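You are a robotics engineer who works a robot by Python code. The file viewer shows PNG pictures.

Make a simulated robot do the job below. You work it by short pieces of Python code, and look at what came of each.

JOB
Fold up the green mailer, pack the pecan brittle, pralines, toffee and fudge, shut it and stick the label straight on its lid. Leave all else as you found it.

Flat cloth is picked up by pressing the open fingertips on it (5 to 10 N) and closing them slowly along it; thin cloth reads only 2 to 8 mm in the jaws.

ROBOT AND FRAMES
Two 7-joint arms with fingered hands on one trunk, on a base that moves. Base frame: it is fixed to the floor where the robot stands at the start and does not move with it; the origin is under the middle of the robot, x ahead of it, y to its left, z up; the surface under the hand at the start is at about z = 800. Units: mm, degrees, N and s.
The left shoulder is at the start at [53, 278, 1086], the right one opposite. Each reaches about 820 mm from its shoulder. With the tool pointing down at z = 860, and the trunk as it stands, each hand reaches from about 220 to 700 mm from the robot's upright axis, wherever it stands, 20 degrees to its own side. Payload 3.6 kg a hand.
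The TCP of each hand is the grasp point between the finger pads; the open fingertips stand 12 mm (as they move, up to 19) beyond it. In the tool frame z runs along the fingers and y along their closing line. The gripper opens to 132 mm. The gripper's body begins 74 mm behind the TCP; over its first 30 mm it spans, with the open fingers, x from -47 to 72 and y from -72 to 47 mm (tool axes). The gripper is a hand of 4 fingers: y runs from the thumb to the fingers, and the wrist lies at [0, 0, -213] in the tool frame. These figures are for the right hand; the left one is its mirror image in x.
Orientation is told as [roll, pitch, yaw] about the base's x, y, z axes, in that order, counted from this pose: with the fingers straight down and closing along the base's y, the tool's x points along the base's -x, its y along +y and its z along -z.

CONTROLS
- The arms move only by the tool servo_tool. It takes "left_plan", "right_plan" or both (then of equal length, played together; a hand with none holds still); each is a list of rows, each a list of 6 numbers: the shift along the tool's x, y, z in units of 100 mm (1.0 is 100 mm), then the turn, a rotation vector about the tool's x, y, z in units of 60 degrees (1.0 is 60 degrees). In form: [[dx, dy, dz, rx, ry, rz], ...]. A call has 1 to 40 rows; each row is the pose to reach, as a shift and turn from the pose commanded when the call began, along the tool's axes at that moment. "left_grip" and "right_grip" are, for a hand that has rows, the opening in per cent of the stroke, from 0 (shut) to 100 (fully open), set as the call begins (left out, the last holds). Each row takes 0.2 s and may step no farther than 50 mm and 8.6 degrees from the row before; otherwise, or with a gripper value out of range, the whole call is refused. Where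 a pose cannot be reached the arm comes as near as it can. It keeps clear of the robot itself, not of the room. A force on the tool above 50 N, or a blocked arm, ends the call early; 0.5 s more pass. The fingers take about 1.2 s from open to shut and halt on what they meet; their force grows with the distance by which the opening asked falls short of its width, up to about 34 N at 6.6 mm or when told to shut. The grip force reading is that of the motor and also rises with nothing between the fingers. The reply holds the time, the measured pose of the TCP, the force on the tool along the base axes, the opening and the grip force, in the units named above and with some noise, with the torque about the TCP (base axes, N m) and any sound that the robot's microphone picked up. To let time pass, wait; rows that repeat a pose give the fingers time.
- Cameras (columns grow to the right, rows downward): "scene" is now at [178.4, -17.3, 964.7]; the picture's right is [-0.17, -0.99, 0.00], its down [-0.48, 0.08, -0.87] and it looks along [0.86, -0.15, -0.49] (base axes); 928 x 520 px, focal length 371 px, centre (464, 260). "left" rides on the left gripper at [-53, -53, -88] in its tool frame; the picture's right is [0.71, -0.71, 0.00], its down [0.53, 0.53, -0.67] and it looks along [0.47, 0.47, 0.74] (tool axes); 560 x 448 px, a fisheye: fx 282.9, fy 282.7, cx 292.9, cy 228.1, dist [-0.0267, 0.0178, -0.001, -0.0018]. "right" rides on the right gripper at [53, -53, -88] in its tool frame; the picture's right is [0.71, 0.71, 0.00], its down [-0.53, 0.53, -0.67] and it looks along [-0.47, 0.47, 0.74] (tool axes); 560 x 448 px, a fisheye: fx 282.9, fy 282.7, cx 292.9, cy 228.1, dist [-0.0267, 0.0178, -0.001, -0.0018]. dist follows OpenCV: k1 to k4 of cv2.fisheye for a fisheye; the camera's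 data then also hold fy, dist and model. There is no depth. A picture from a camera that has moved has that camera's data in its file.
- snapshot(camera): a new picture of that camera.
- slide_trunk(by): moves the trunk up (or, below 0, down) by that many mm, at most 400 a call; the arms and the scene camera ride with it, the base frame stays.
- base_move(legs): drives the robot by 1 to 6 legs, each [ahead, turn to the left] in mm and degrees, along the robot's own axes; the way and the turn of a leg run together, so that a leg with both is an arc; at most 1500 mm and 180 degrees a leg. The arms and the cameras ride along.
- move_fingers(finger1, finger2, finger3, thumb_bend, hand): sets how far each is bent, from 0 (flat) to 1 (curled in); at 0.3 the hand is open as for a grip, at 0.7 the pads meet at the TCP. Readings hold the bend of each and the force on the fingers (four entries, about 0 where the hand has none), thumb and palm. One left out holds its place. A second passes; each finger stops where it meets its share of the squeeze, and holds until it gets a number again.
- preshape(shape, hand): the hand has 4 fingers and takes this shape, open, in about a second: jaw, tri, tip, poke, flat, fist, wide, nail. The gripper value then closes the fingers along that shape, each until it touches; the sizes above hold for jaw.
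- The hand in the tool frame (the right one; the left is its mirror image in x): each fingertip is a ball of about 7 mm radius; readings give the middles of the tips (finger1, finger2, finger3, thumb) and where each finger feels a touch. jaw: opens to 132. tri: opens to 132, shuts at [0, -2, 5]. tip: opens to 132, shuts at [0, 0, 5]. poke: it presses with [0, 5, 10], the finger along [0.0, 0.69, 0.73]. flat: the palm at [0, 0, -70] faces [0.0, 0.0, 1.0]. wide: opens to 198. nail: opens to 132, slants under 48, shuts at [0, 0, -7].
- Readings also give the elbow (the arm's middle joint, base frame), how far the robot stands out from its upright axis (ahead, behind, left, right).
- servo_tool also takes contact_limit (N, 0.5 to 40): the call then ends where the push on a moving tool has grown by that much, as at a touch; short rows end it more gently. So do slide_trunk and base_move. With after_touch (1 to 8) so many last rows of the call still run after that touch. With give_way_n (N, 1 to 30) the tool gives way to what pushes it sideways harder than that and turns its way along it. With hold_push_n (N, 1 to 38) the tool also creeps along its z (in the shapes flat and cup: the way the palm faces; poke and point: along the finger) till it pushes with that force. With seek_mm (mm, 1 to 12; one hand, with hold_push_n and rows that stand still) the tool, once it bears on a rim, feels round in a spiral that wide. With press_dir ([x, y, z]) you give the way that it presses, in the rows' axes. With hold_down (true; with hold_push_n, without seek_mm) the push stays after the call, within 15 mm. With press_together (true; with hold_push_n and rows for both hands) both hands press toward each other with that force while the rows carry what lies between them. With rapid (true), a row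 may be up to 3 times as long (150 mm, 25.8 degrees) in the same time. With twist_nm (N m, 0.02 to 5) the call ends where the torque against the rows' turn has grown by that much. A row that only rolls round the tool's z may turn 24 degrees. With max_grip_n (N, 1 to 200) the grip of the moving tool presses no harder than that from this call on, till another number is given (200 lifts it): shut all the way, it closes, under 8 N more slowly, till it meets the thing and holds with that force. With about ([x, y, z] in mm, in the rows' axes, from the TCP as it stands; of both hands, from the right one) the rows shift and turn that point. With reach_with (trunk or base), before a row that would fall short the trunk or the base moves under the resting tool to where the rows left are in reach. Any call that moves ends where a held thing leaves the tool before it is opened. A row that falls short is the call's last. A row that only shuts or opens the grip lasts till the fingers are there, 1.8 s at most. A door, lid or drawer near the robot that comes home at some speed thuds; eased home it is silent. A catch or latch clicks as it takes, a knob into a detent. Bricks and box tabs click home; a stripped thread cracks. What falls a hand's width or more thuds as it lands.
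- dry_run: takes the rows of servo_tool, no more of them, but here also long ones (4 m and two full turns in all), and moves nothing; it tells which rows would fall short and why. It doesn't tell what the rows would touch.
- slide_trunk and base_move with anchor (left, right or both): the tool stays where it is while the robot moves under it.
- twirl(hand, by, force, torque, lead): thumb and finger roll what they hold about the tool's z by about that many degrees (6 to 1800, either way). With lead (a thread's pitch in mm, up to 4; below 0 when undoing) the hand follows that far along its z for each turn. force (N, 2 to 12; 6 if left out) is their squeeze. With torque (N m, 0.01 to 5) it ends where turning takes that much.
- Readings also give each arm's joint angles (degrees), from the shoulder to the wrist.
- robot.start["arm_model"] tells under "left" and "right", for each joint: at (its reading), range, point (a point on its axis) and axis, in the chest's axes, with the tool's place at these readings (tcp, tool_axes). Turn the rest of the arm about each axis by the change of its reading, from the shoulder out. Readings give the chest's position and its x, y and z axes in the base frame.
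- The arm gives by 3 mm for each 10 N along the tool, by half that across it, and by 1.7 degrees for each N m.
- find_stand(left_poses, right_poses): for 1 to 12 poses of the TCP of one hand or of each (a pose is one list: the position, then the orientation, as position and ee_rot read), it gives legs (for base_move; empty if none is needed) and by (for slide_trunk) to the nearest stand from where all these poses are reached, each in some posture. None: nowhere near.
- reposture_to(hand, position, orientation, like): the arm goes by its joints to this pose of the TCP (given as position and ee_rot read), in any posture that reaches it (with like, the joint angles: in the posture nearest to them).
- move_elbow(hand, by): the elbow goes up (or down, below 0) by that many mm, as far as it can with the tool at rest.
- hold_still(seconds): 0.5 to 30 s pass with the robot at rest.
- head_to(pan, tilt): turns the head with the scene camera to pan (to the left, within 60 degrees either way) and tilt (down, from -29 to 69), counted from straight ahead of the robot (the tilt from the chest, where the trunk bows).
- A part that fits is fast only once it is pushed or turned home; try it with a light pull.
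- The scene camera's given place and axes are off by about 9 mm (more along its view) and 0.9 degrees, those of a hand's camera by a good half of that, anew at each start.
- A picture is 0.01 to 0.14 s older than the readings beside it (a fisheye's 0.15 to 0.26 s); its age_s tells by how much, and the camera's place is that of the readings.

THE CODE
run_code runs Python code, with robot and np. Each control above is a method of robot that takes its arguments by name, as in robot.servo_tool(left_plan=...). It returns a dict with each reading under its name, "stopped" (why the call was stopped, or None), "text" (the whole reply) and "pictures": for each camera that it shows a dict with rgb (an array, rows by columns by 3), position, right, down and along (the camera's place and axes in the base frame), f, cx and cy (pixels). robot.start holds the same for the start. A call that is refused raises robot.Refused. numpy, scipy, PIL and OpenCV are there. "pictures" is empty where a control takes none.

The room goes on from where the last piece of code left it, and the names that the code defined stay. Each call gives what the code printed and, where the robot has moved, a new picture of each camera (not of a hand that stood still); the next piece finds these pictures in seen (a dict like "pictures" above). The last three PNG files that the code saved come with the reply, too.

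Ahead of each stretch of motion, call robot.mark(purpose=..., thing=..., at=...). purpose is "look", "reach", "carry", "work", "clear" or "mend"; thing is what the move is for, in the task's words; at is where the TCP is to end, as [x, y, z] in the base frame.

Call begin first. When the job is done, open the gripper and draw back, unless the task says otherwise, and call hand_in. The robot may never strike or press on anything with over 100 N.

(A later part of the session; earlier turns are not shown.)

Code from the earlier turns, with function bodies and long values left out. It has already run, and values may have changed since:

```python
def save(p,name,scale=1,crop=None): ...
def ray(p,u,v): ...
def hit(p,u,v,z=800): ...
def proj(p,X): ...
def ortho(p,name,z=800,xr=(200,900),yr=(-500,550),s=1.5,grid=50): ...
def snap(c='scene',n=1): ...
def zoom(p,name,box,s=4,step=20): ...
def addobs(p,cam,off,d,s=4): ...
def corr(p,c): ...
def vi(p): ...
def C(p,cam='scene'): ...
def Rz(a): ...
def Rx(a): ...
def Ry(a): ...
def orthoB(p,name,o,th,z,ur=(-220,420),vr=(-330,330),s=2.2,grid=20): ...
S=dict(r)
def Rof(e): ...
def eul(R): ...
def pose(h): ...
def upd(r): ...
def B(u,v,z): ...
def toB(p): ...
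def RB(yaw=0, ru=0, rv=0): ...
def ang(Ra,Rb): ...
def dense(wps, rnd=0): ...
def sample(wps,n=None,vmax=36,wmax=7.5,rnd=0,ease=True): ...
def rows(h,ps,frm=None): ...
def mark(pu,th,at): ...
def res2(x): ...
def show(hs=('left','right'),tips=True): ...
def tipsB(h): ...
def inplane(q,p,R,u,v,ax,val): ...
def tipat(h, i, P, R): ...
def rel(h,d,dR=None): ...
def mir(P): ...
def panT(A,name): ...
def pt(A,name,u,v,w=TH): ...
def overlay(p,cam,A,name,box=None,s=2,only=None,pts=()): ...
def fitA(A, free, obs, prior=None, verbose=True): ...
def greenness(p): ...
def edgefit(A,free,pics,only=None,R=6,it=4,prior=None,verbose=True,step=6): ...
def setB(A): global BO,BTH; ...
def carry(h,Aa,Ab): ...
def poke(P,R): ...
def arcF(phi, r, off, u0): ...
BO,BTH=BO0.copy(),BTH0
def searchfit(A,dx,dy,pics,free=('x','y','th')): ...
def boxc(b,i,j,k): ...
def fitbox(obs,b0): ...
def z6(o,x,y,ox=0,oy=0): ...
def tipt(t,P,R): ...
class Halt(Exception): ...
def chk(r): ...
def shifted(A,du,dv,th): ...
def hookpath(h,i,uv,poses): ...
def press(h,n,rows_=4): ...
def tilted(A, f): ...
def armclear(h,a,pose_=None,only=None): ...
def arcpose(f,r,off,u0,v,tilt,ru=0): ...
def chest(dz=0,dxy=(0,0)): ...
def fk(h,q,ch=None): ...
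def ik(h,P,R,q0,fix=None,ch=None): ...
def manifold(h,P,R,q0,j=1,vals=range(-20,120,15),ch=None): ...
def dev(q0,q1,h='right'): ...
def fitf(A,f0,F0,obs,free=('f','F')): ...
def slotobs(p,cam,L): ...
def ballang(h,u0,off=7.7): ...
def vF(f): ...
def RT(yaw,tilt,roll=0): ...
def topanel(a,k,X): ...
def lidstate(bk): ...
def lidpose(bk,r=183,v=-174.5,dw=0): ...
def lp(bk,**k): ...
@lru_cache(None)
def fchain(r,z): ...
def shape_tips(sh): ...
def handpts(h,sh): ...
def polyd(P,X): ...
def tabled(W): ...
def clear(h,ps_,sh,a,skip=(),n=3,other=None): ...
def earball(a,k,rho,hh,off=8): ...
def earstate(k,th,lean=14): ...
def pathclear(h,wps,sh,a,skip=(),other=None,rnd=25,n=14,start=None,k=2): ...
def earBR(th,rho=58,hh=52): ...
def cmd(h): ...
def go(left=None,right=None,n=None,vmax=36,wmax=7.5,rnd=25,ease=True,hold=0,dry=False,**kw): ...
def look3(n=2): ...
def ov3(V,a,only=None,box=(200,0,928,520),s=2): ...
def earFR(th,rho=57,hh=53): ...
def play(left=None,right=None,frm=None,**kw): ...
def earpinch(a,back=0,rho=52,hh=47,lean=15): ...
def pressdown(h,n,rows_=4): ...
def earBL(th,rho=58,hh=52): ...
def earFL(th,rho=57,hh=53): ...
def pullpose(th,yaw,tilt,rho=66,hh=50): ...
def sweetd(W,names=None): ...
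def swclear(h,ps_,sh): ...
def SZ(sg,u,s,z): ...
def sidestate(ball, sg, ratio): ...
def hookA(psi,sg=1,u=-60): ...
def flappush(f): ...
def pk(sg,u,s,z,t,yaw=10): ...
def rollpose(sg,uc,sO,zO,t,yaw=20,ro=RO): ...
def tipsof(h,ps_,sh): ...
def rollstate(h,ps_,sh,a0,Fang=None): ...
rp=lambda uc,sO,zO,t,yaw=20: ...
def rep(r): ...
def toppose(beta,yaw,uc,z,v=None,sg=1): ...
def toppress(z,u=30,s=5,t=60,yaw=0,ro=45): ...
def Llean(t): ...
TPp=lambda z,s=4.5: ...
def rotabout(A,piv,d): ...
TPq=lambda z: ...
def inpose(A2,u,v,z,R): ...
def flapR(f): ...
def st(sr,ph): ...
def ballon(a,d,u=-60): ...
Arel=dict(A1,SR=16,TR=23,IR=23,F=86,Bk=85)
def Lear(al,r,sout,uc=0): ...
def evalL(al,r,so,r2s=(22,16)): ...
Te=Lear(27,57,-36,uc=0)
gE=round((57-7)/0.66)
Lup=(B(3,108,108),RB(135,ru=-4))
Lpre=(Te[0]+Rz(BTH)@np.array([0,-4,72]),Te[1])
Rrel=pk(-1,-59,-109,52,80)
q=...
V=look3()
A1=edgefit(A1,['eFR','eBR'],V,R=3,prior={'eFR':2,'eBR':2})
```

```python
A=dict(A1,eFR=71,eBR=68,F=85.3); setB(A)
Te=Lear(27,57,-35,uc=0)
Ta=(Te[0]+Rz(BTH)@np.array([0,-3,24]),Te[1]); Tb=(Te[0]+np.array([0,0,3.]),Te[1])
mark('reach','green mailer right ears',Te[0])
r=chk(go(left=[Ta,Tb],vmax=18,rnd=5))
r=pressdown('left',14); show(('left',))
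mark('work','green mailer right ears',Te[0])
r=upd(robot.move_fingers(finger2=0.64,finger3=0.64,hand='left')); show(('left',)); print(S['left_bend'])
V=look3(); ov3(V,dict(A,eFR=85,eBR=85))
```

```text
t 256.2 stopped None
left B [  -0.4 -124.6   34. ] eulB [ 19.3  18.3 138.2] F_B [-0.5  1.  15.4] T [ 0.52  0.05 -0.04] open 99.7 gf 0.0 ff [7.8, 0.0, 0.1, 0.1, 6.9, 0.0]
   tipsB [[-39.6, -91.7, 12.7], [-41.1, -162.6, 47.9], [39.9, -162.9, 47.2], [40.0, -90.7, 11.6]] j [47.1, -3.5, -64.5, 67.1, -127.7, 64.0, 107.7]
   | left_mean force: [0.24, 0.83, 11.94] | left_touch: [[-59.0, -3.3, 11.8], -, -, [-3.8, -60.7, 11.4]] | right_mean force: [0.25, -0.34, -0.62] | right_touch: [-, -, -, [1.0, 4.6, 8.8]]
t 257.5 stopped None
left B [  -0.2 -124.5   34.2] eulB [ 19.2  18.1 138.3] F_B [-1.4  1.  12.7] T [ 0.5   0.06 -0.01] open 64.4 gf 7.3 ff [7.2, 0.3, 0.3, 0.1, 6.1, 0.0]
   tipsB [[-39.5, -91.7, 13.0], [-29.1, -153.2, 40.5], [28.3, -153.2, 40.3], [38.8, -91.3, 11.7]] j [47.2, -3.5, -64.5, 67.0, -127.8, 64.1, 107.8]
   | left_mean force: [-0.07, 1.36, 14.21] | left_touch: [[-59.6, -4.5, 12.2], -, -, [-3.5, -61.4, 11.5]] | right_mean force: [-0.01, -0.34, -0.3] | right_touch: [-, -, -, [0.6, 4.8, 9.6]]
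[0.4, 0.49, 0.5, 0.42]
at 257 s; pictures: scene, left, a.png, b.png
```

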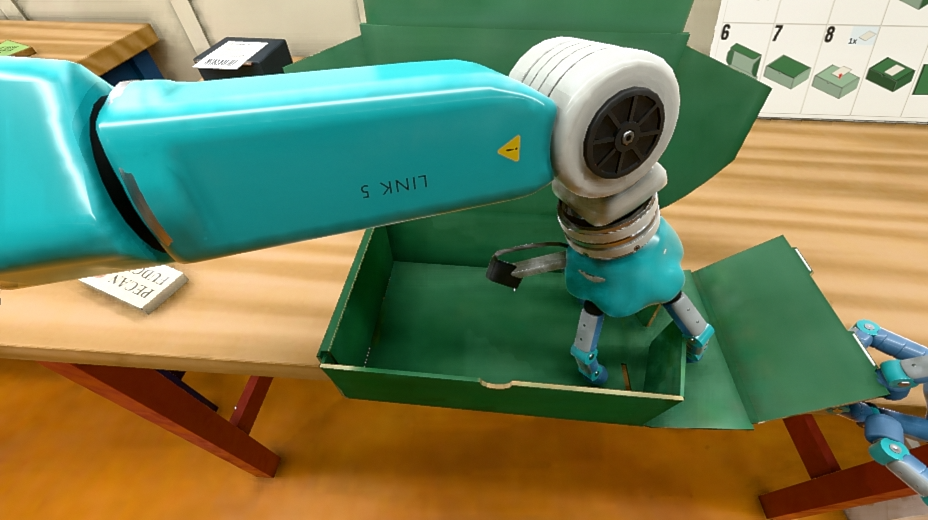

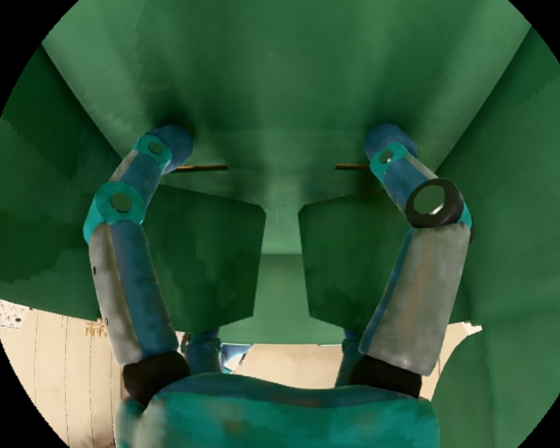

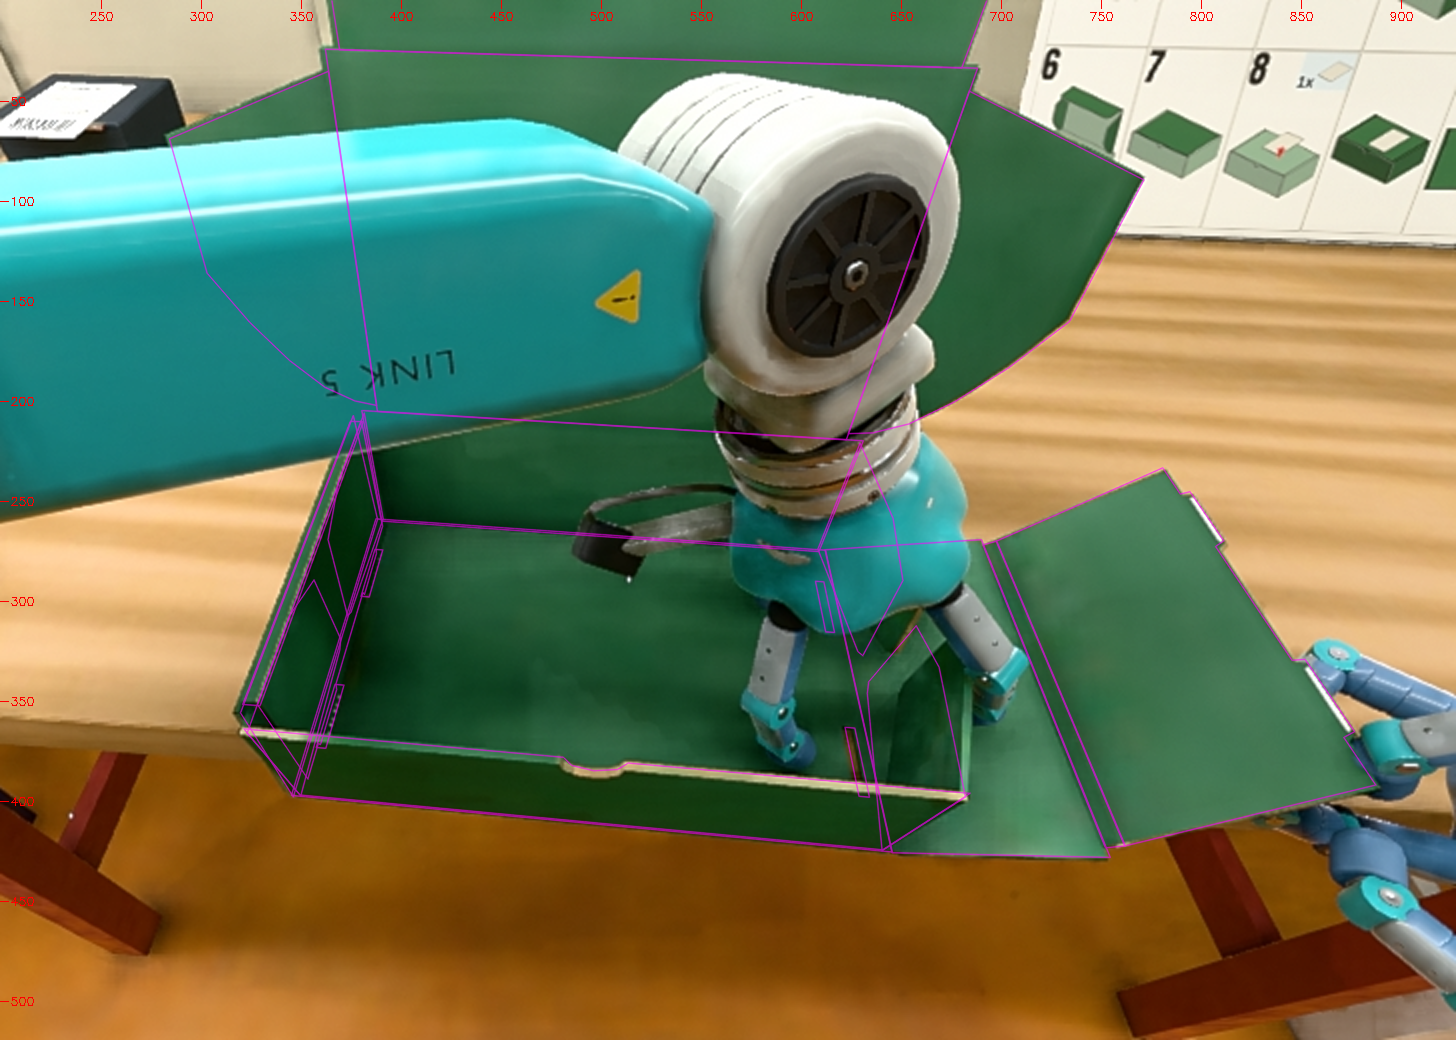

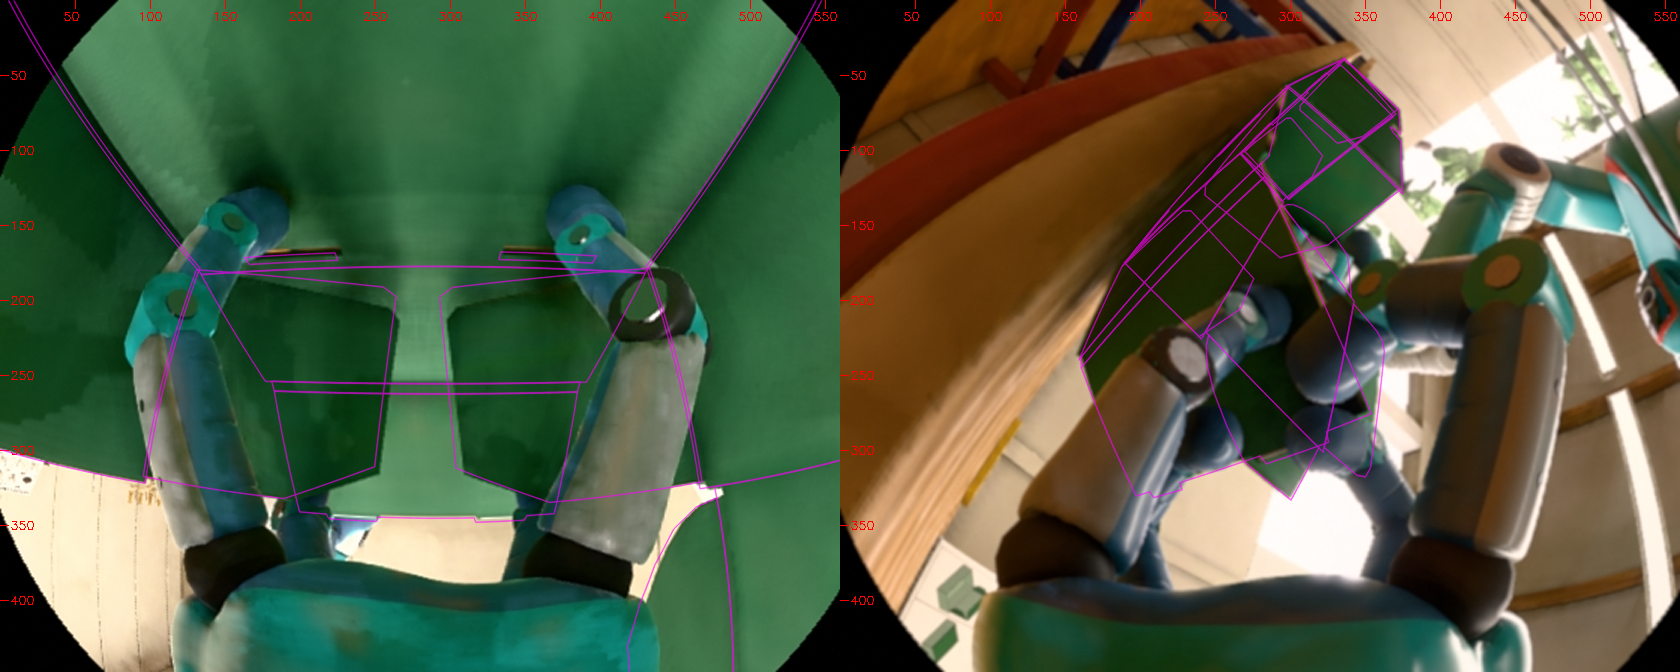

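```python
for i in range(3):
    r=upd(robot.move_fingers(finger2=0.68,finger3=0.68,hand='left')); print(S['left_bend'],S['left_finger forces'],S['time_s'])
    if min(S['left_bend'][1:3])>0.615: break
show(('left',))
V=look3(); ov3(V,dict(A,eFR=86,eBR=86))
```

```text
[0.4, 0.53, 0.53, 0.42] [7.2, 0.5, 0.4, 0.0, 5.9, 0.0] 258.5
[0.4, 0.62, 0.61, 0.42] [7.2, 0.5, 0.3, 0.1, 6.1, 0.0] 259.7
[0.4, 0.7, 0.7, 0.42] [7.4, 0.1, 0.4, 0.1, 6.2, 0.0] 260.6
t 260.6 stopped None
left B [  -0.2 -124.5   34.2] eulB [ 19.2  18.1 138.3] F_B [-1.2  1.3 12.5] T [0.53 0.07 0.04] open 64.4 gf 7.0 ff [7.4, 0.1, 0.4, 0.1, 6.2, 0.0]
   tipsB [[-39.5, -91.7, 13.0], [-5.5, -131.4, 33.2], [4.9, -131.0, 33.0], [38.8, -91.3, 11.7]] j [47.2, -3.6, -64.5, 67.0, -127.8, 64.1, 107.9]
   | left_mean force: [-0.83, 1.35, 13.55] | left_touch: [[-59.6, -4.3, 12.0], -, -, [-4.3, -61.2, 12.0]] | right_mean force: [-0.17, -0.43, 0.02] | right_touch: [-, -, -, [1.2, 5.2, 9.3]]
at 261 s; pictures: scene, a.png, b.png
```

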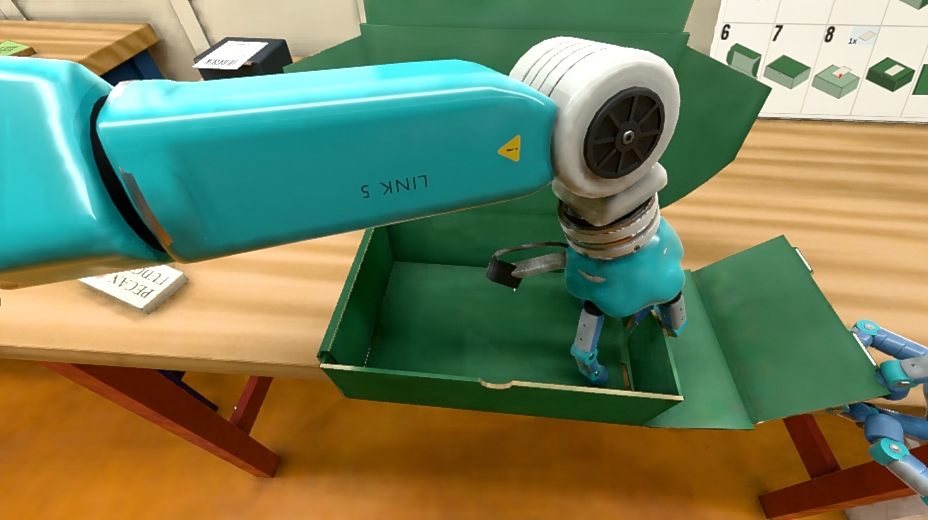

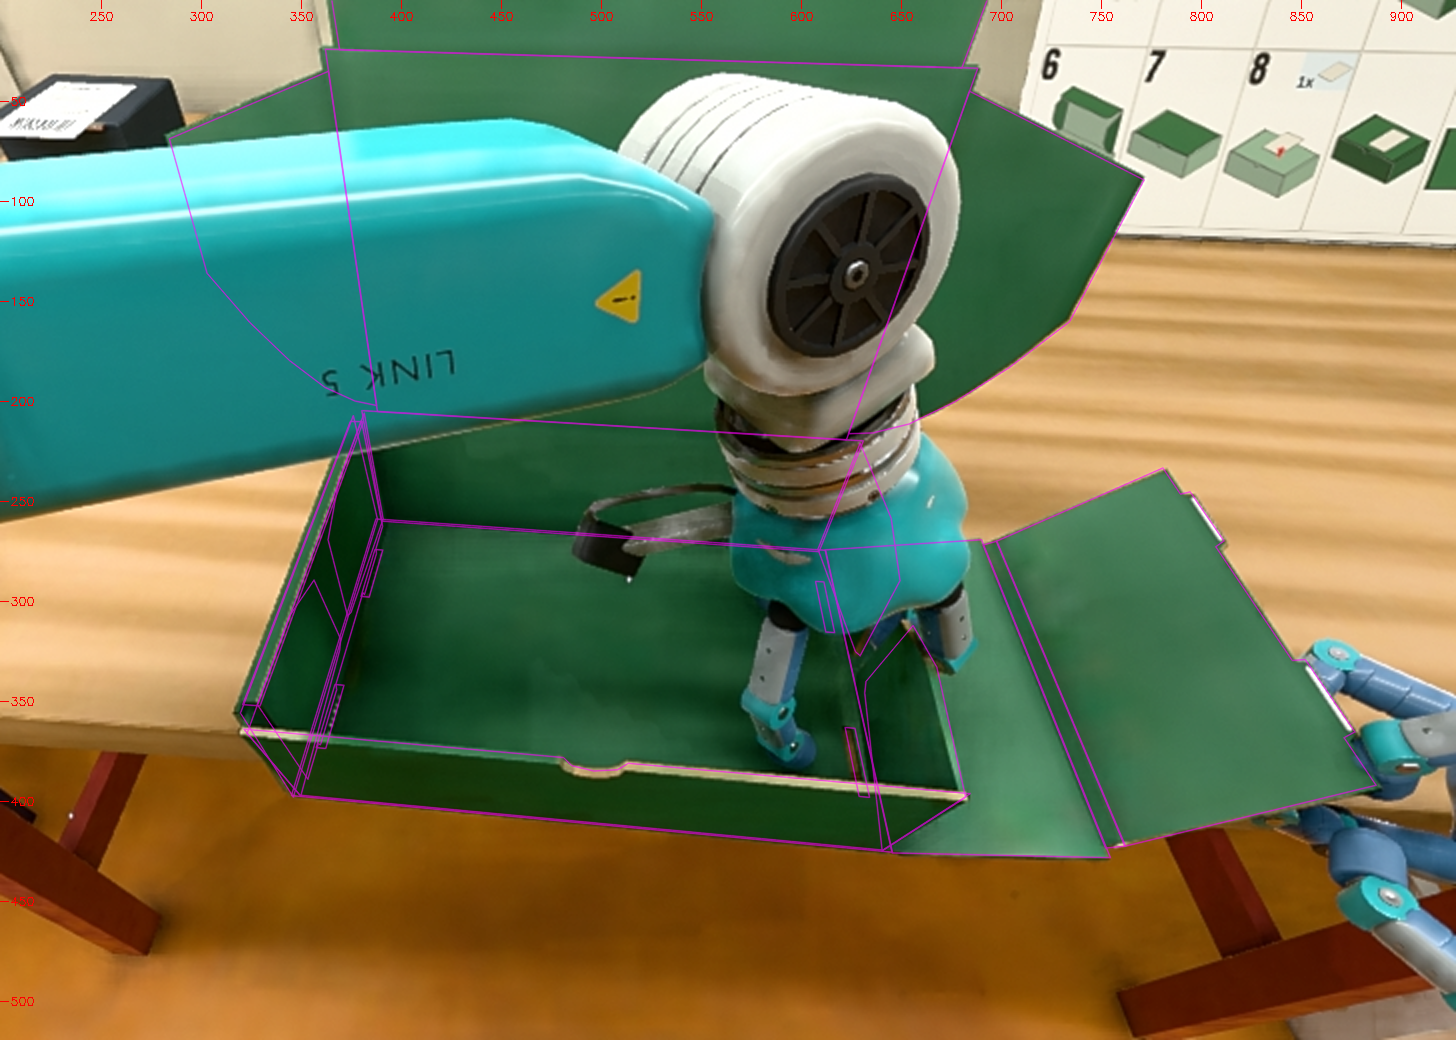

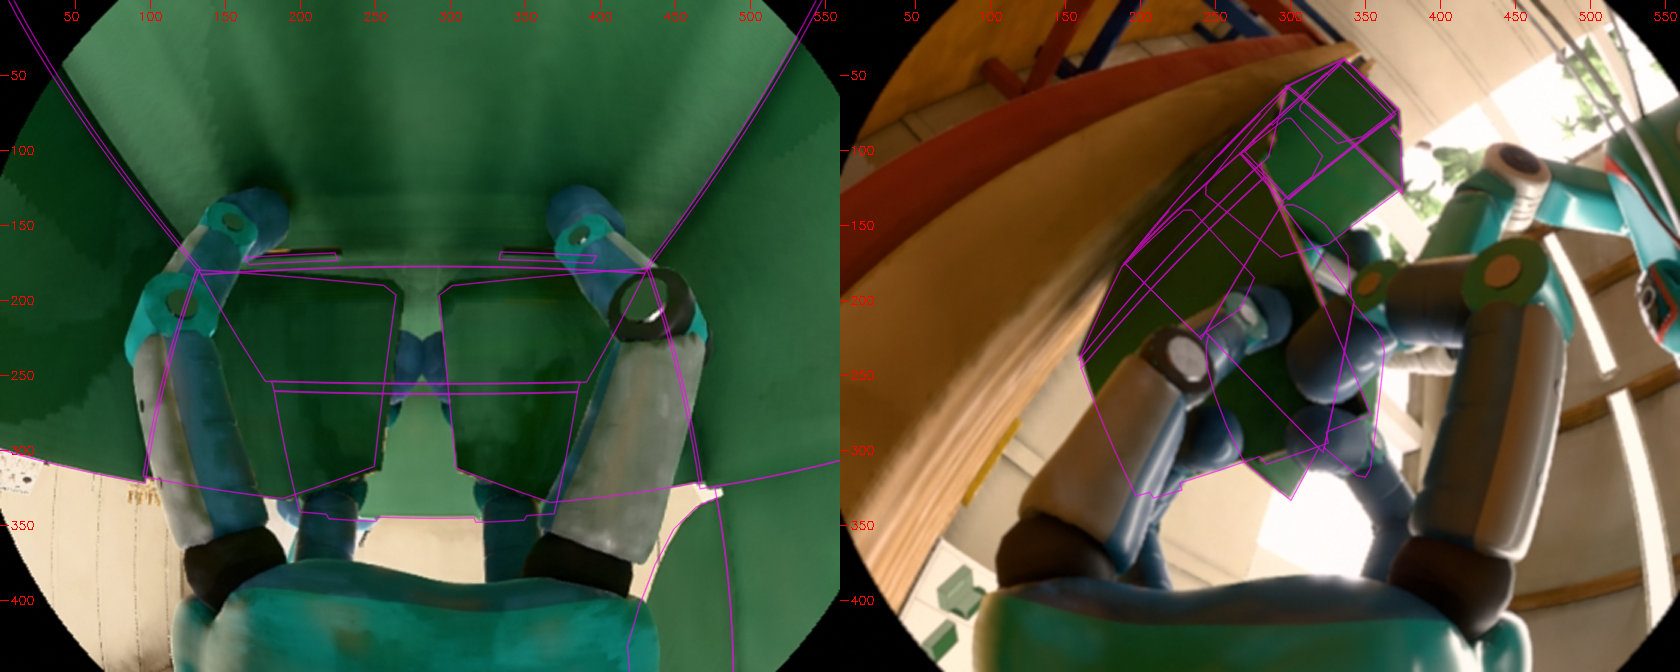

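```python
shL=[(59,5),(7.5,5),(7.5,5),(59,5)]
for sr in(50,55,60,65): print(sr,[x for x in clear('left',pose('left'),shL,dict(A,SR=sr,TR=22,IR=22),n=20) if x[1] in('SR','TR','IR')])
W=[pk(-1,-58,-88,45,80),pk(-1,-56,-68,48,80),pk(-1,-54,-53,52,78),pk(-1,-52,-42,55,76)]
mark('work','green mailer right side wall',W[-1][0])
r=go(right=W,contact_limit=5,vmax=12,rnd=8); show()
V=look3()
A1=edgefit(dict(A,SR=58,TR=18,IR=18,eFR=88,eBR=88),['SR','IR'],V,R=14); ov3(V,A1)
```

```text
50 [(8.5, 'SR', 'tip1'), (34.3, 'TR', 'f1l1'), (36.8, 'IR', 'f1l1')]
55 [(6.1, 'SR', 'tip1'), (29.2, 'TR', 'f1l1'), (30.6, 'IR', 'f1l1')]
60 [(3.6, 'SR', 'tip1'), (23.8, 'TR', 'f1l1'), (24.5, 'IR', 'f1l1')]
65 [(1.0, 'SR', 'tip1'), (14.5, 'IR', 'palm'), (18.1, 'TR', 'f1l1')]
t 263.3 stopped stopped in row 6 (right hand): the force on the tool changed by as much as was asked; the commanded pose now lies on the row's line, as far along as the tool got
left B [   0.6 -124.8   34.5] eulB [ 19.   17.8 138.1] F_B [0.8 0.5 3.3] T [ 0.18  0.06 -0.03] open 66.1 gf 1.9 ff [2.7, 0.1, 0.0, 0.0, 0.6, 0.1]
   tipsB [[-39.7, -91.5, 11.7], [-6.0, -132.8, 33.3], [7.7, -133.0, 32.8], [40.7, -90.9, 11.9]] j [47.4, -3.7, -64.5, 66.9, -127.7, 64.4, 107.9]
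right B [ -57.  -203.5   48.8] eulB [ 79.8  -0.1 -10.1] F_B [-0.9 -0.8  0.5] T [0.   0.03 0.03] open 0.0 gf 0.1 ff [0.0, 0.1, 0.0, 0.0, 0.6, 0.1]
   tipsB [[-80.6, -225.7, 53.9], [-61.0, -226.4, 72.8], [-42.8, -233.6, 54.0], [-55.7, -198.3, 45.6]] j [14.2, 63.3, -71.7, 92.5, 6.2, 43.8, 26.5]
   | left_touch: [[-59.3, -3.7, 13.2], -, -, [-3.3, -61.7, 11.9]] | right_touch: [-, -, -, [3.7, -1.5, 14.0]] | stopped in row 6 (right hand): the force on the tool changed by as much as was asked; the commanded pose now lies on the row's line, as far along as the tool got
{'SR': 53.5, 'IR': 18.0} n {'Bk': 6, 'F': 134, 'IL': 19, 'IR': 2, 'SL': 26, 'SR': 11, 'TL': 2, 'TR': 3, 'base': 87, 'dL': 4, 'dR': 17, 'eBL': 0, 'eBR': 1, 'eFL': 27, 'eFR': 7, 'lid': 10, 'tuck': 3} med 2.36
at 263 s; pictures: scene, right, a.png, b.png
```

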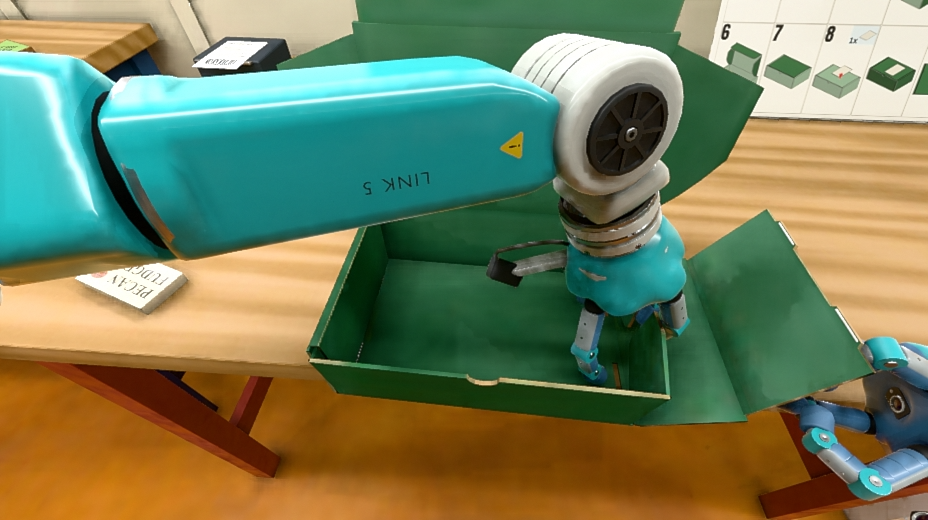

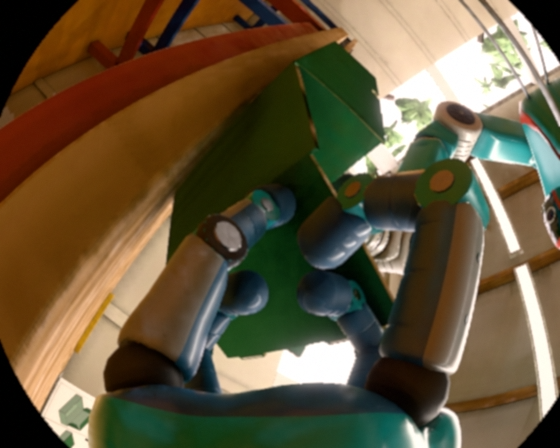

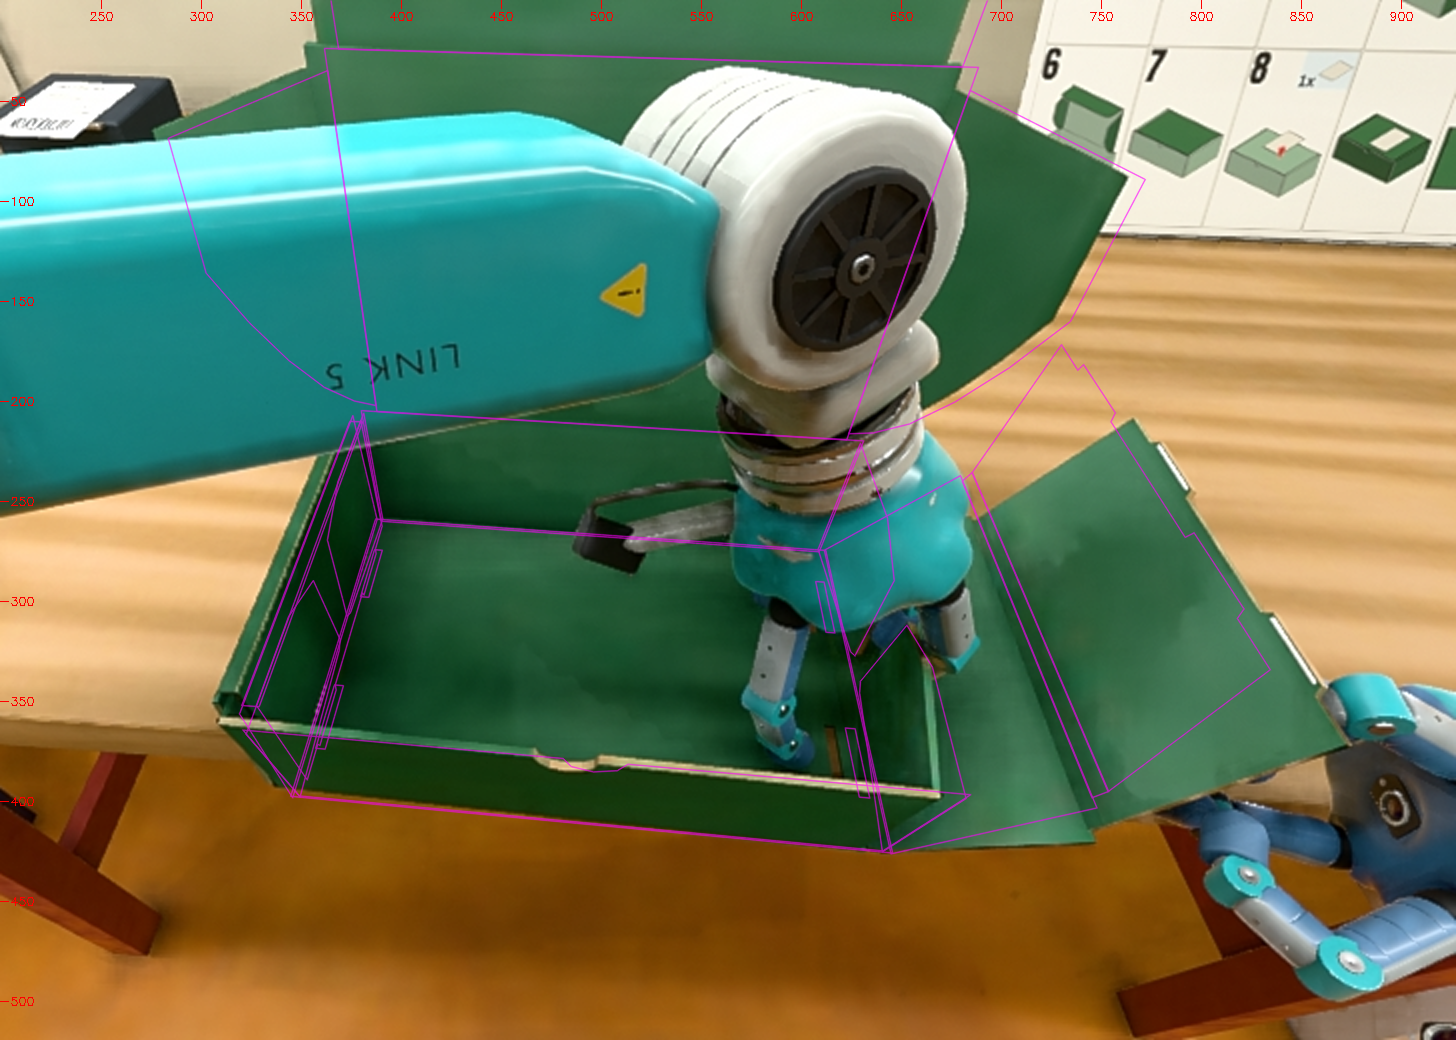

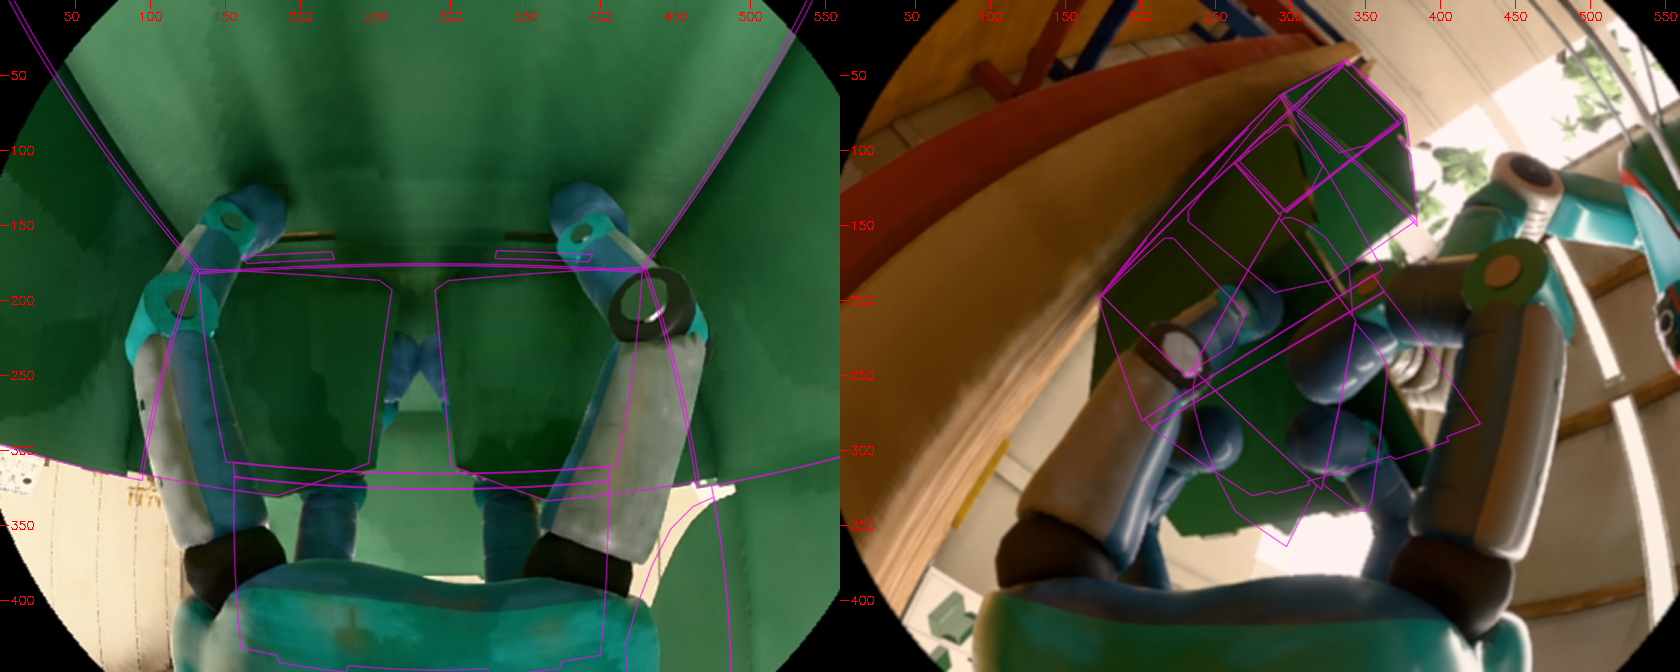

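```python
a0=dict(A,x=A['x']+8*np.sin(np.radians(13.5)),y=A['y']+8*np.cos(np.radians(13.5)),SR=24,TR=18,IR=18,eFR=82,eBR=82)
A1=edgefit(a0,['x','y','th','SR','IR','lid'],V,R=8)
A1=edgefit(A1,['x','y','th','SR','IR','lid'],V,R=4); ov3(V,A1)
A=dict(A1); setB(A); show()
b=pose('right')[0]+pose('right')[1]@np.array(S['right_fingertips'][3]); print(topanel(A,'IR',b))
pl,Rl=pose('left'); ft=np.array(S['left_fingertips']); pin=(ft[0]+ft[3])/2
```

```text
{'x': 257.5, 'y': -56.8, 'th': -14.3, 'SR': 27.7, 'IR': 22.1, 'lid': -2.0} n {'Bk': 3, 'F': 133, 'IL': 3, 'IR': 65, 'SL': 51, 'SR': 14, 'TL': 21, 'TR': 0, 'base': 89, 'dL': 13, 'dR': 34, 'eBL': 0, 'eBR': 1, 'eFL': 25, 'eFR': 8, 'lid': 10, 'tuck': 9} med 0.46
{'x': 257.5, 'y': -56.8, 'th': -14.3, 'SR': 27.7, 'IR': 22.0, 'lid': -2.0} n {'Bk': 3, 'F': 133, 'IL': 3, 'IR': 63, 'SL': 51, 'SR': 14, 'TL': 21, 'TR': 0, 'base': 89, 'dL': 14, 'dR': 34, 'eBL': 0, 'eBR': 1, 'eFL': 24, 'eFR': 8, 'lid': 10, 'tuck': 8} med 0.44
t 263.3 stopped stopped in row 6 (right hand): the force on the tool changed by as much as was asked; the commanded pose now lies on the row's line, as far along as the tool got
left B [   0.3 -133.8   34.5] eulB [ 19.   17.8 138.9] F_B [0.8 0.5 3.3] T [ 0.18  0.07 -0.03] open 66.1 gf 1.9 ff [2.7, 0.1, 0.0, 0.0, 0.6, 0.1]
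   tipsB [[-40.6, -101.1, 11.7], [-6.2, -141.9, 33.3], [7.5, -141.9, 32.8], [39.9, -99.3, 11.9]] j [47.4, -3.7, -64.5, 66.9, -127.7, 64.4, 107.9]
right B [ -56.2 -213.3   48.8] eulB [79.8 -0.1 -9.3] F_B [-0.9 -0.9  0.5] T [0.   0.03 0.03] open 0.0 gf 0.1 ff [0.0, 0.1, 0.0, 0.0, 0.6, 0.1]
   tipsB [[-79.4, -235.9, 53.9], [-59.9, -236.3, 72.8], [-41.5, -243.2, 54.0], [-54.9, -208.1, 45.6]] j [14.2, 63.3, -71.7, 92.5, 6.2, 43.8, 26.5]
   | left_touch: [[-59.3, -3.7, 13.2], -, -, [-3.3, -61.7, 11.9]] | right_touch: [-, -, -, [3.7, -1.5, 14.0]] | stopped in row 6 (right hand): the force on the tool changed by as much as was asked; the commanded pose now lies on the row's line, as far along as the tool got
[ -54.91 -217.9    -4.72]
at 263 s; pictures: a.png, b.png
```

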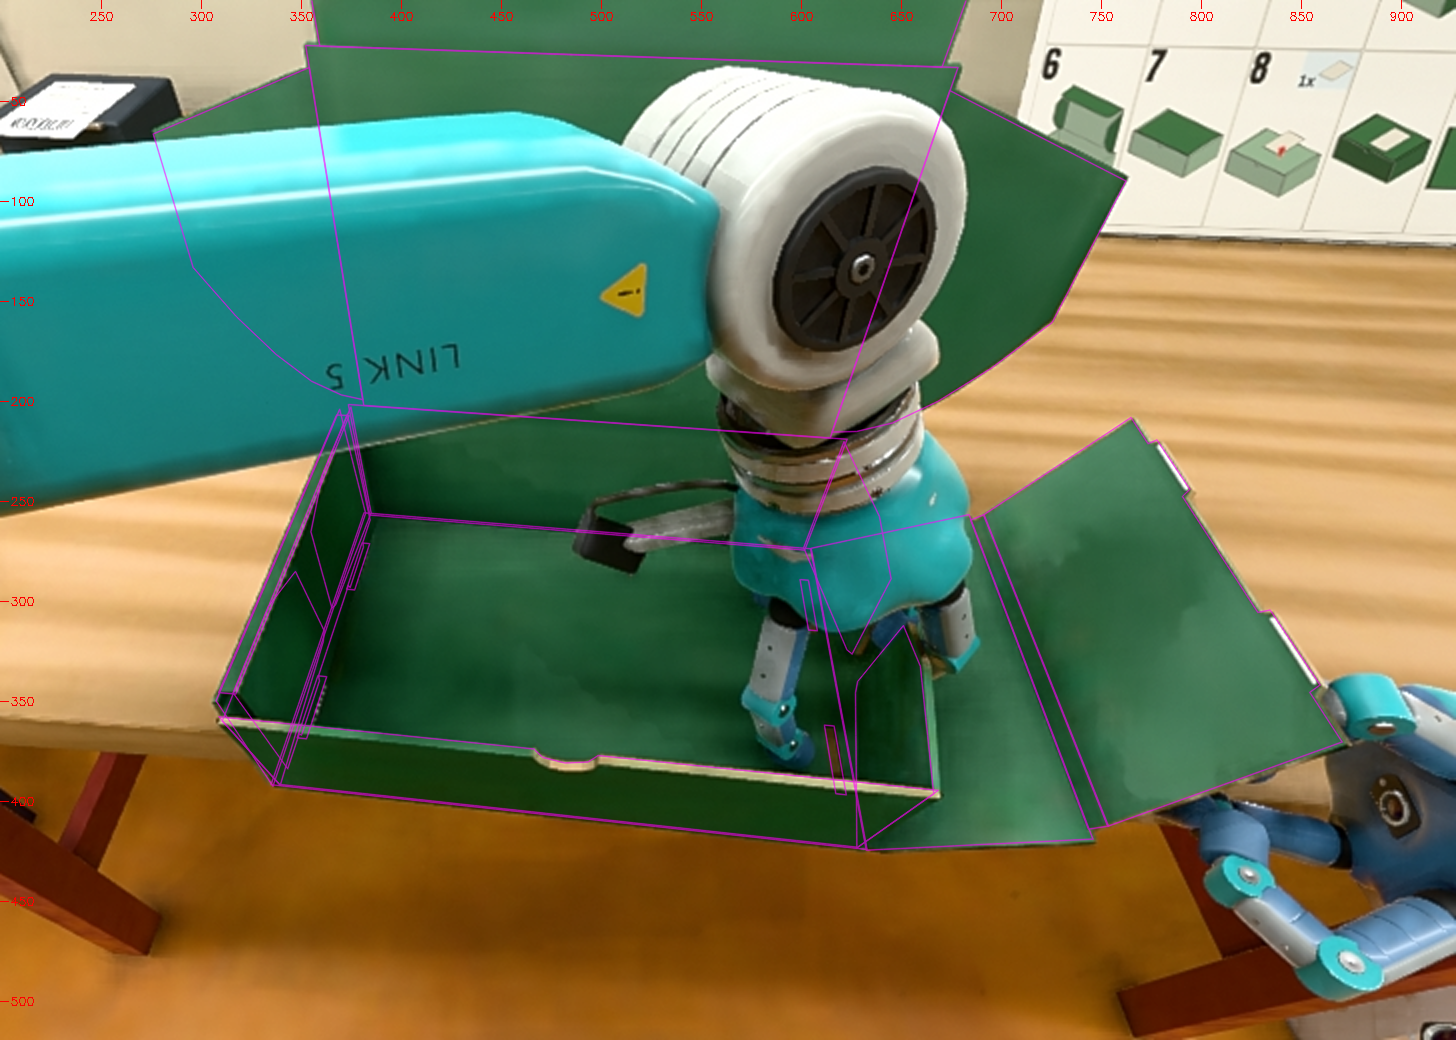

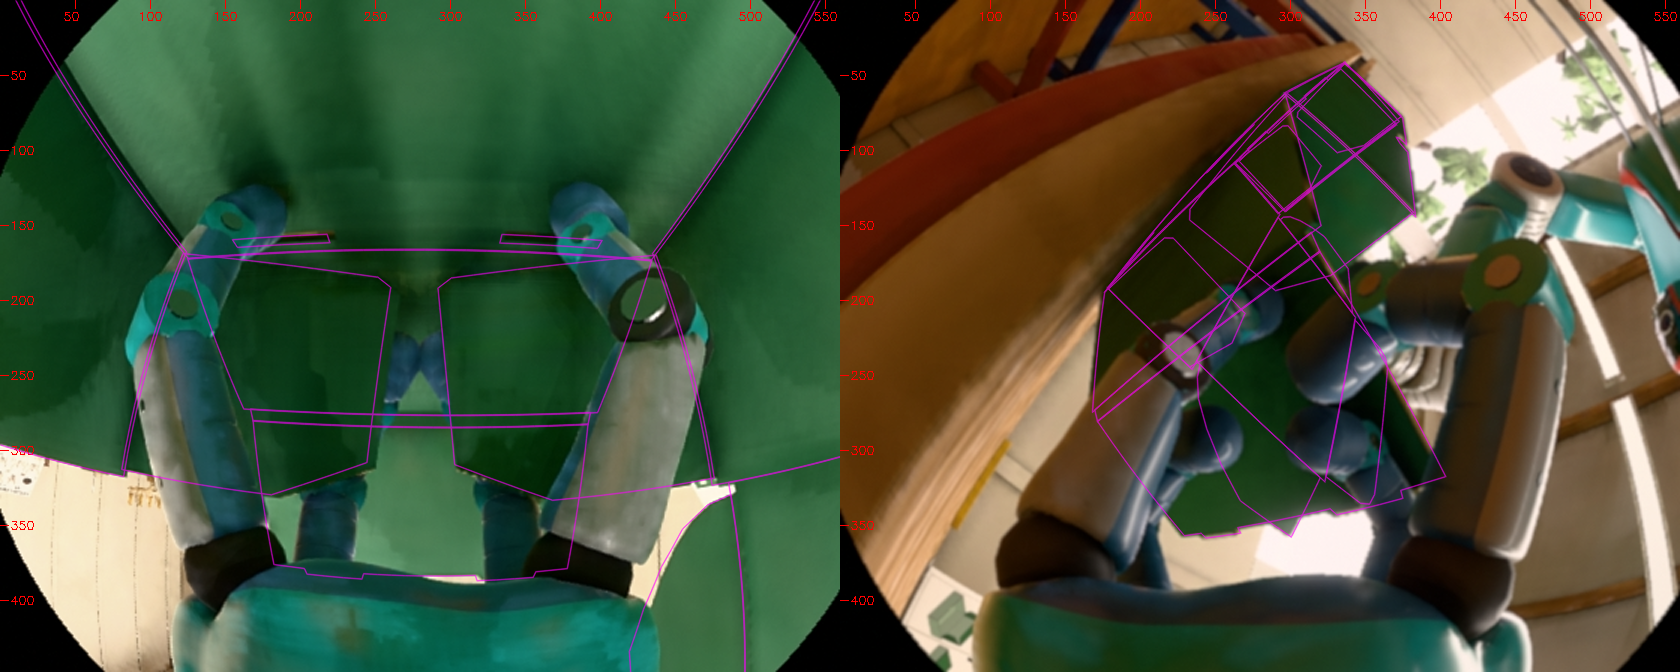

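```python
pc,Rc=cmd('left'); pinW=pl+Rl@pin
def rock(d):
    Q=Rz(BTH)@Rx(-d)@Rz(-BTH); return (pinW+Q@(pc-pinW)+Rz(BTH)@np.array([0,7*np.radians(d),0]),Q@Rc)
Lr=rock(16)
for sr in(60,65,68,72): print(sr,clear('left',Lr,shL,dict(A,SR=sr,TR=20,IR=20,eFR=95,eBR=95),skip=[('tip','base'),('tip','table'),('tip','eFR'),('tip','eBR')],n=5))
print(go(left=[rock(8),Lr],dry=True))
def arc(psi,r,t,u=-53): return pk(-1,u,-r*np.cos(np.radians(psi)),0.75+r*np.sin(np.radians(psi)),t)
bb=toB(b); s0=126.8+bb[1]; r0=np.hypot(s0,bb[2]-.75); ps0=np.degrees(np.arctan2(bb[2]-.75,-s0)); print(r0,ps0)
W=[arc(ps0+10,r0-1,79),arc(ps0+20,r0-2,77),arc(ps0+30,r0-3,75),arc(ps0+38,r0-4,73)]
for w,d in zip(W,(10,20,30,38)):
    print(clear('right',w,'poke',dict(A,SR=27.7+d,TR=20,IR=20),n=4,other=('left',Lr,shL)))
```

```text
60 [(-2.1, 'eBR', 'f2l1'), (-1.2, 'eFR', 'f1l1'), (3.4, 'base', 'f3l2'), (5.2, 'table', 'f3l2'), (7.8, 'SR', 'tip1')]
65 [(-2.1, 'eBR', 'f2l1'), (-1.2, 'eFR', 'f1l1'), (3.4, 'base', 'f3l2'), (4.5, 'SR', 'tip1'), (5.2, 'table', 'f3l2')]
68 [(-2.1, 'eBR', 'f2l1'), (-1.2, 'eFR', 'f1l1'), (2.5, 'SR', 'tip1'), (3.4, 'base', 'f3l2'), (5.2, 'table', 'f3l2')]
72 [(-2.1, 'eBR', 'f2l1'), (-1.2, 'eFR', 'f1l1'), (-0.2, 'SR', 'tip1'), (3.4, 'base', 'f3l2'), (5.2, 'table', 'f3l2')]
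every row is in reach
left fingertips at the last pose, as now bent (base frame): [[194.0, -142.0, 810.0], [218.0, -184.0, 842.0], [232.0, -187.0, 842.0], [272.0, -161.0, 809.0]]
92.81548894396732 28.889129025105106
[(-2.8, 'IR', 'tip3'), (-0.4, 'TR', 'tip3'), (5.9, 'SR', 'tip3'), (37.1, 'table', 'palm')]
[(-3.4, 'IR', 'tip3'), (-1.4, 'TR', 'tip3'), (4.9, 'SR', 'tip3'), (49.3, 'table', 'f3l0')]
[(-4.1, 'IR', 'tip3'), (-2.4, 'TR', 'tip3'), (3.8, 'SR', 'tip3'), (37.0, 'eFR', 'tip3')]
[(-4.7, 'IR', 'tip3'), (-3.4, 'TR', 'tip3'), (2.8, 'SR', 'tip3'), (26.1, 'eFR', 'tip3')]
at 263 s; pictures: scene
```

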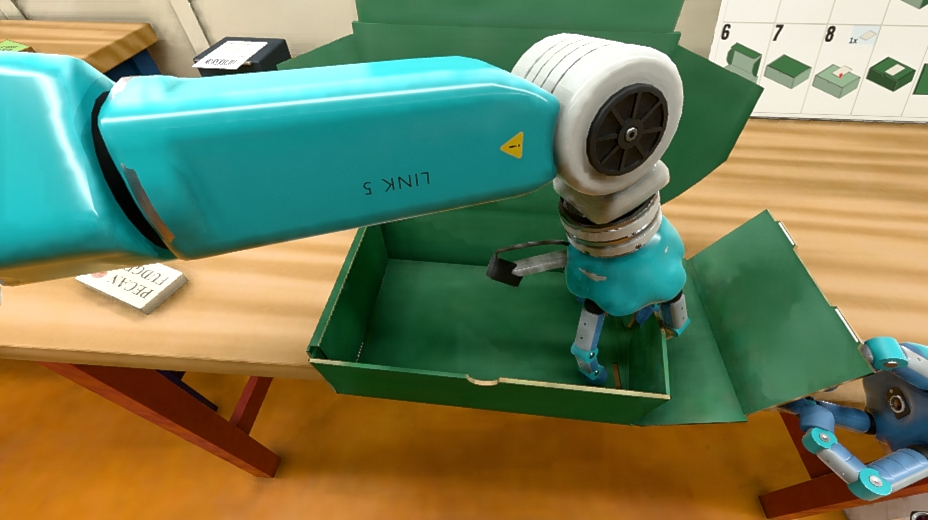

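```python
d=pose('left')[1].T@np.array([0,0,-1.]); d=(pose('left')[1].T+Lr[1].T)@np.array([0,0,-1.]); d/=np.linalg.norm(d)
mark('work','green mailer right ears',Lr[0])
r=chk(go(left=[rock(4),rock(8),rock(12),Lr],wmax=4,rnd=0,hold=2,hold_push_n=18,hold_down=True,press_dir=[round(float(x),4) for x in d])); show(('left',))
mark('work','green mailer right side wall',W[-1][0])
r=go(right=W,contact_limit=5,vmax=12,rnd=6); show()
V=look3()
A1=edgefit(dict(A,SR=64,TR=20,IR=20,eFR=92,eBR=92),['x','y','th','SR','IR'],V,R=10); ov3(V,A1)
```

```text
t 265.2 stopped None
left B [   0.4 -123.6   41.4] eulB [ 32.1  27.9 144.1] F_B [-0.6  2.9 18.5] T [0.66 0.01 0.05] open 66.0 gf 9.2 ff [9.0, 0.2, 0.3, 0.1, 9.2, 0.0]
   tipsB [[-41.3, -96.6, 10.2], [-6.1, -131.7, 42.4], [7.6, -131.8, 42.0], [40.1, -96.4, 10.5]] j [39.6, 3.3, -60.3, 73.8, -120.5, 53.7, 96.9]
   | left_mean force: [0.08, 2.91, 18.73] | left_touch: [[-59.7, -4.3, 12.0], -, -, [-3.9, -61.7, 10.6]] | right_mean force: [-0.28, -1.65, 0.07] | right_touch: [-, [1.4, 40.8, -14.8], -, [4.8, -0.1, 12.7]]
t 268.2 stopped None
left B [   0.4 -123.6   41.4] eulB [ 32.1  27.9 144.2] F_B [-0.4  2.2 18.4] T [ 0.64 -0.    0.03] open 65.8 gf 9.6 ff [8.9, 0.2, 0.4, 0.1, 9.1, 0.1]
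   tipsB [[-41.4, -96.7, 10.2], [-6.1, -131.7, 42.4], [7.6, -131.8, 42.0], [40.0, -96.3, 10.5]] j [39.5, 3.3, -60.3, 73.8, -120.5, 53.6, 96.8]
right B [ -54.9 -168.4   84.4] eulB [73.4 -0.1 -9.7] F_B [ 1.3 -1.6  0.6] T [-0.02 -0.03 -0.07] open 0.0 gf 0.2 ff [0.1, 0.0, 0.0, 0.0, 1.8, 0.0]
   tipsB [[-78.2, -190.1, 92.3], [-58.3, -188.6, 110.8], [-40.4, -197.7, 92.6], [-54.7, -163.9, 83.4]] j [19.0, 67.0, -73.1, 108.7, 5.7, 24.3, 30.7]
   | left_touch: [[-59.7, -3.6, 12.2], -, [31.2, -5.2, -27.8], [-4.3, -62.3, 11.2]] | right_touch: [-, -, -, [4.5, 0.3, 13.0]]
{'x': 257.7, 'y': -56.4, 'th': -14.4, 'SR': 66.9, 'IR': 20.4} n {'Bk': 15, 'F': 145, 'IL': 1, 'IR': 43, 'SL': 44, 'SR': 61, 'TL': 16, 'TR': 1, 'base': 110, 'dL': 22, 'dR': 36, 'eBL': 0, 'eBR': 7, 'eFL': 26, 'eFR': 10, 'lid': 4, 'tuck': 5} med 0.65
at 268 s; pictures: scene, right, left, a.png, b.png
```

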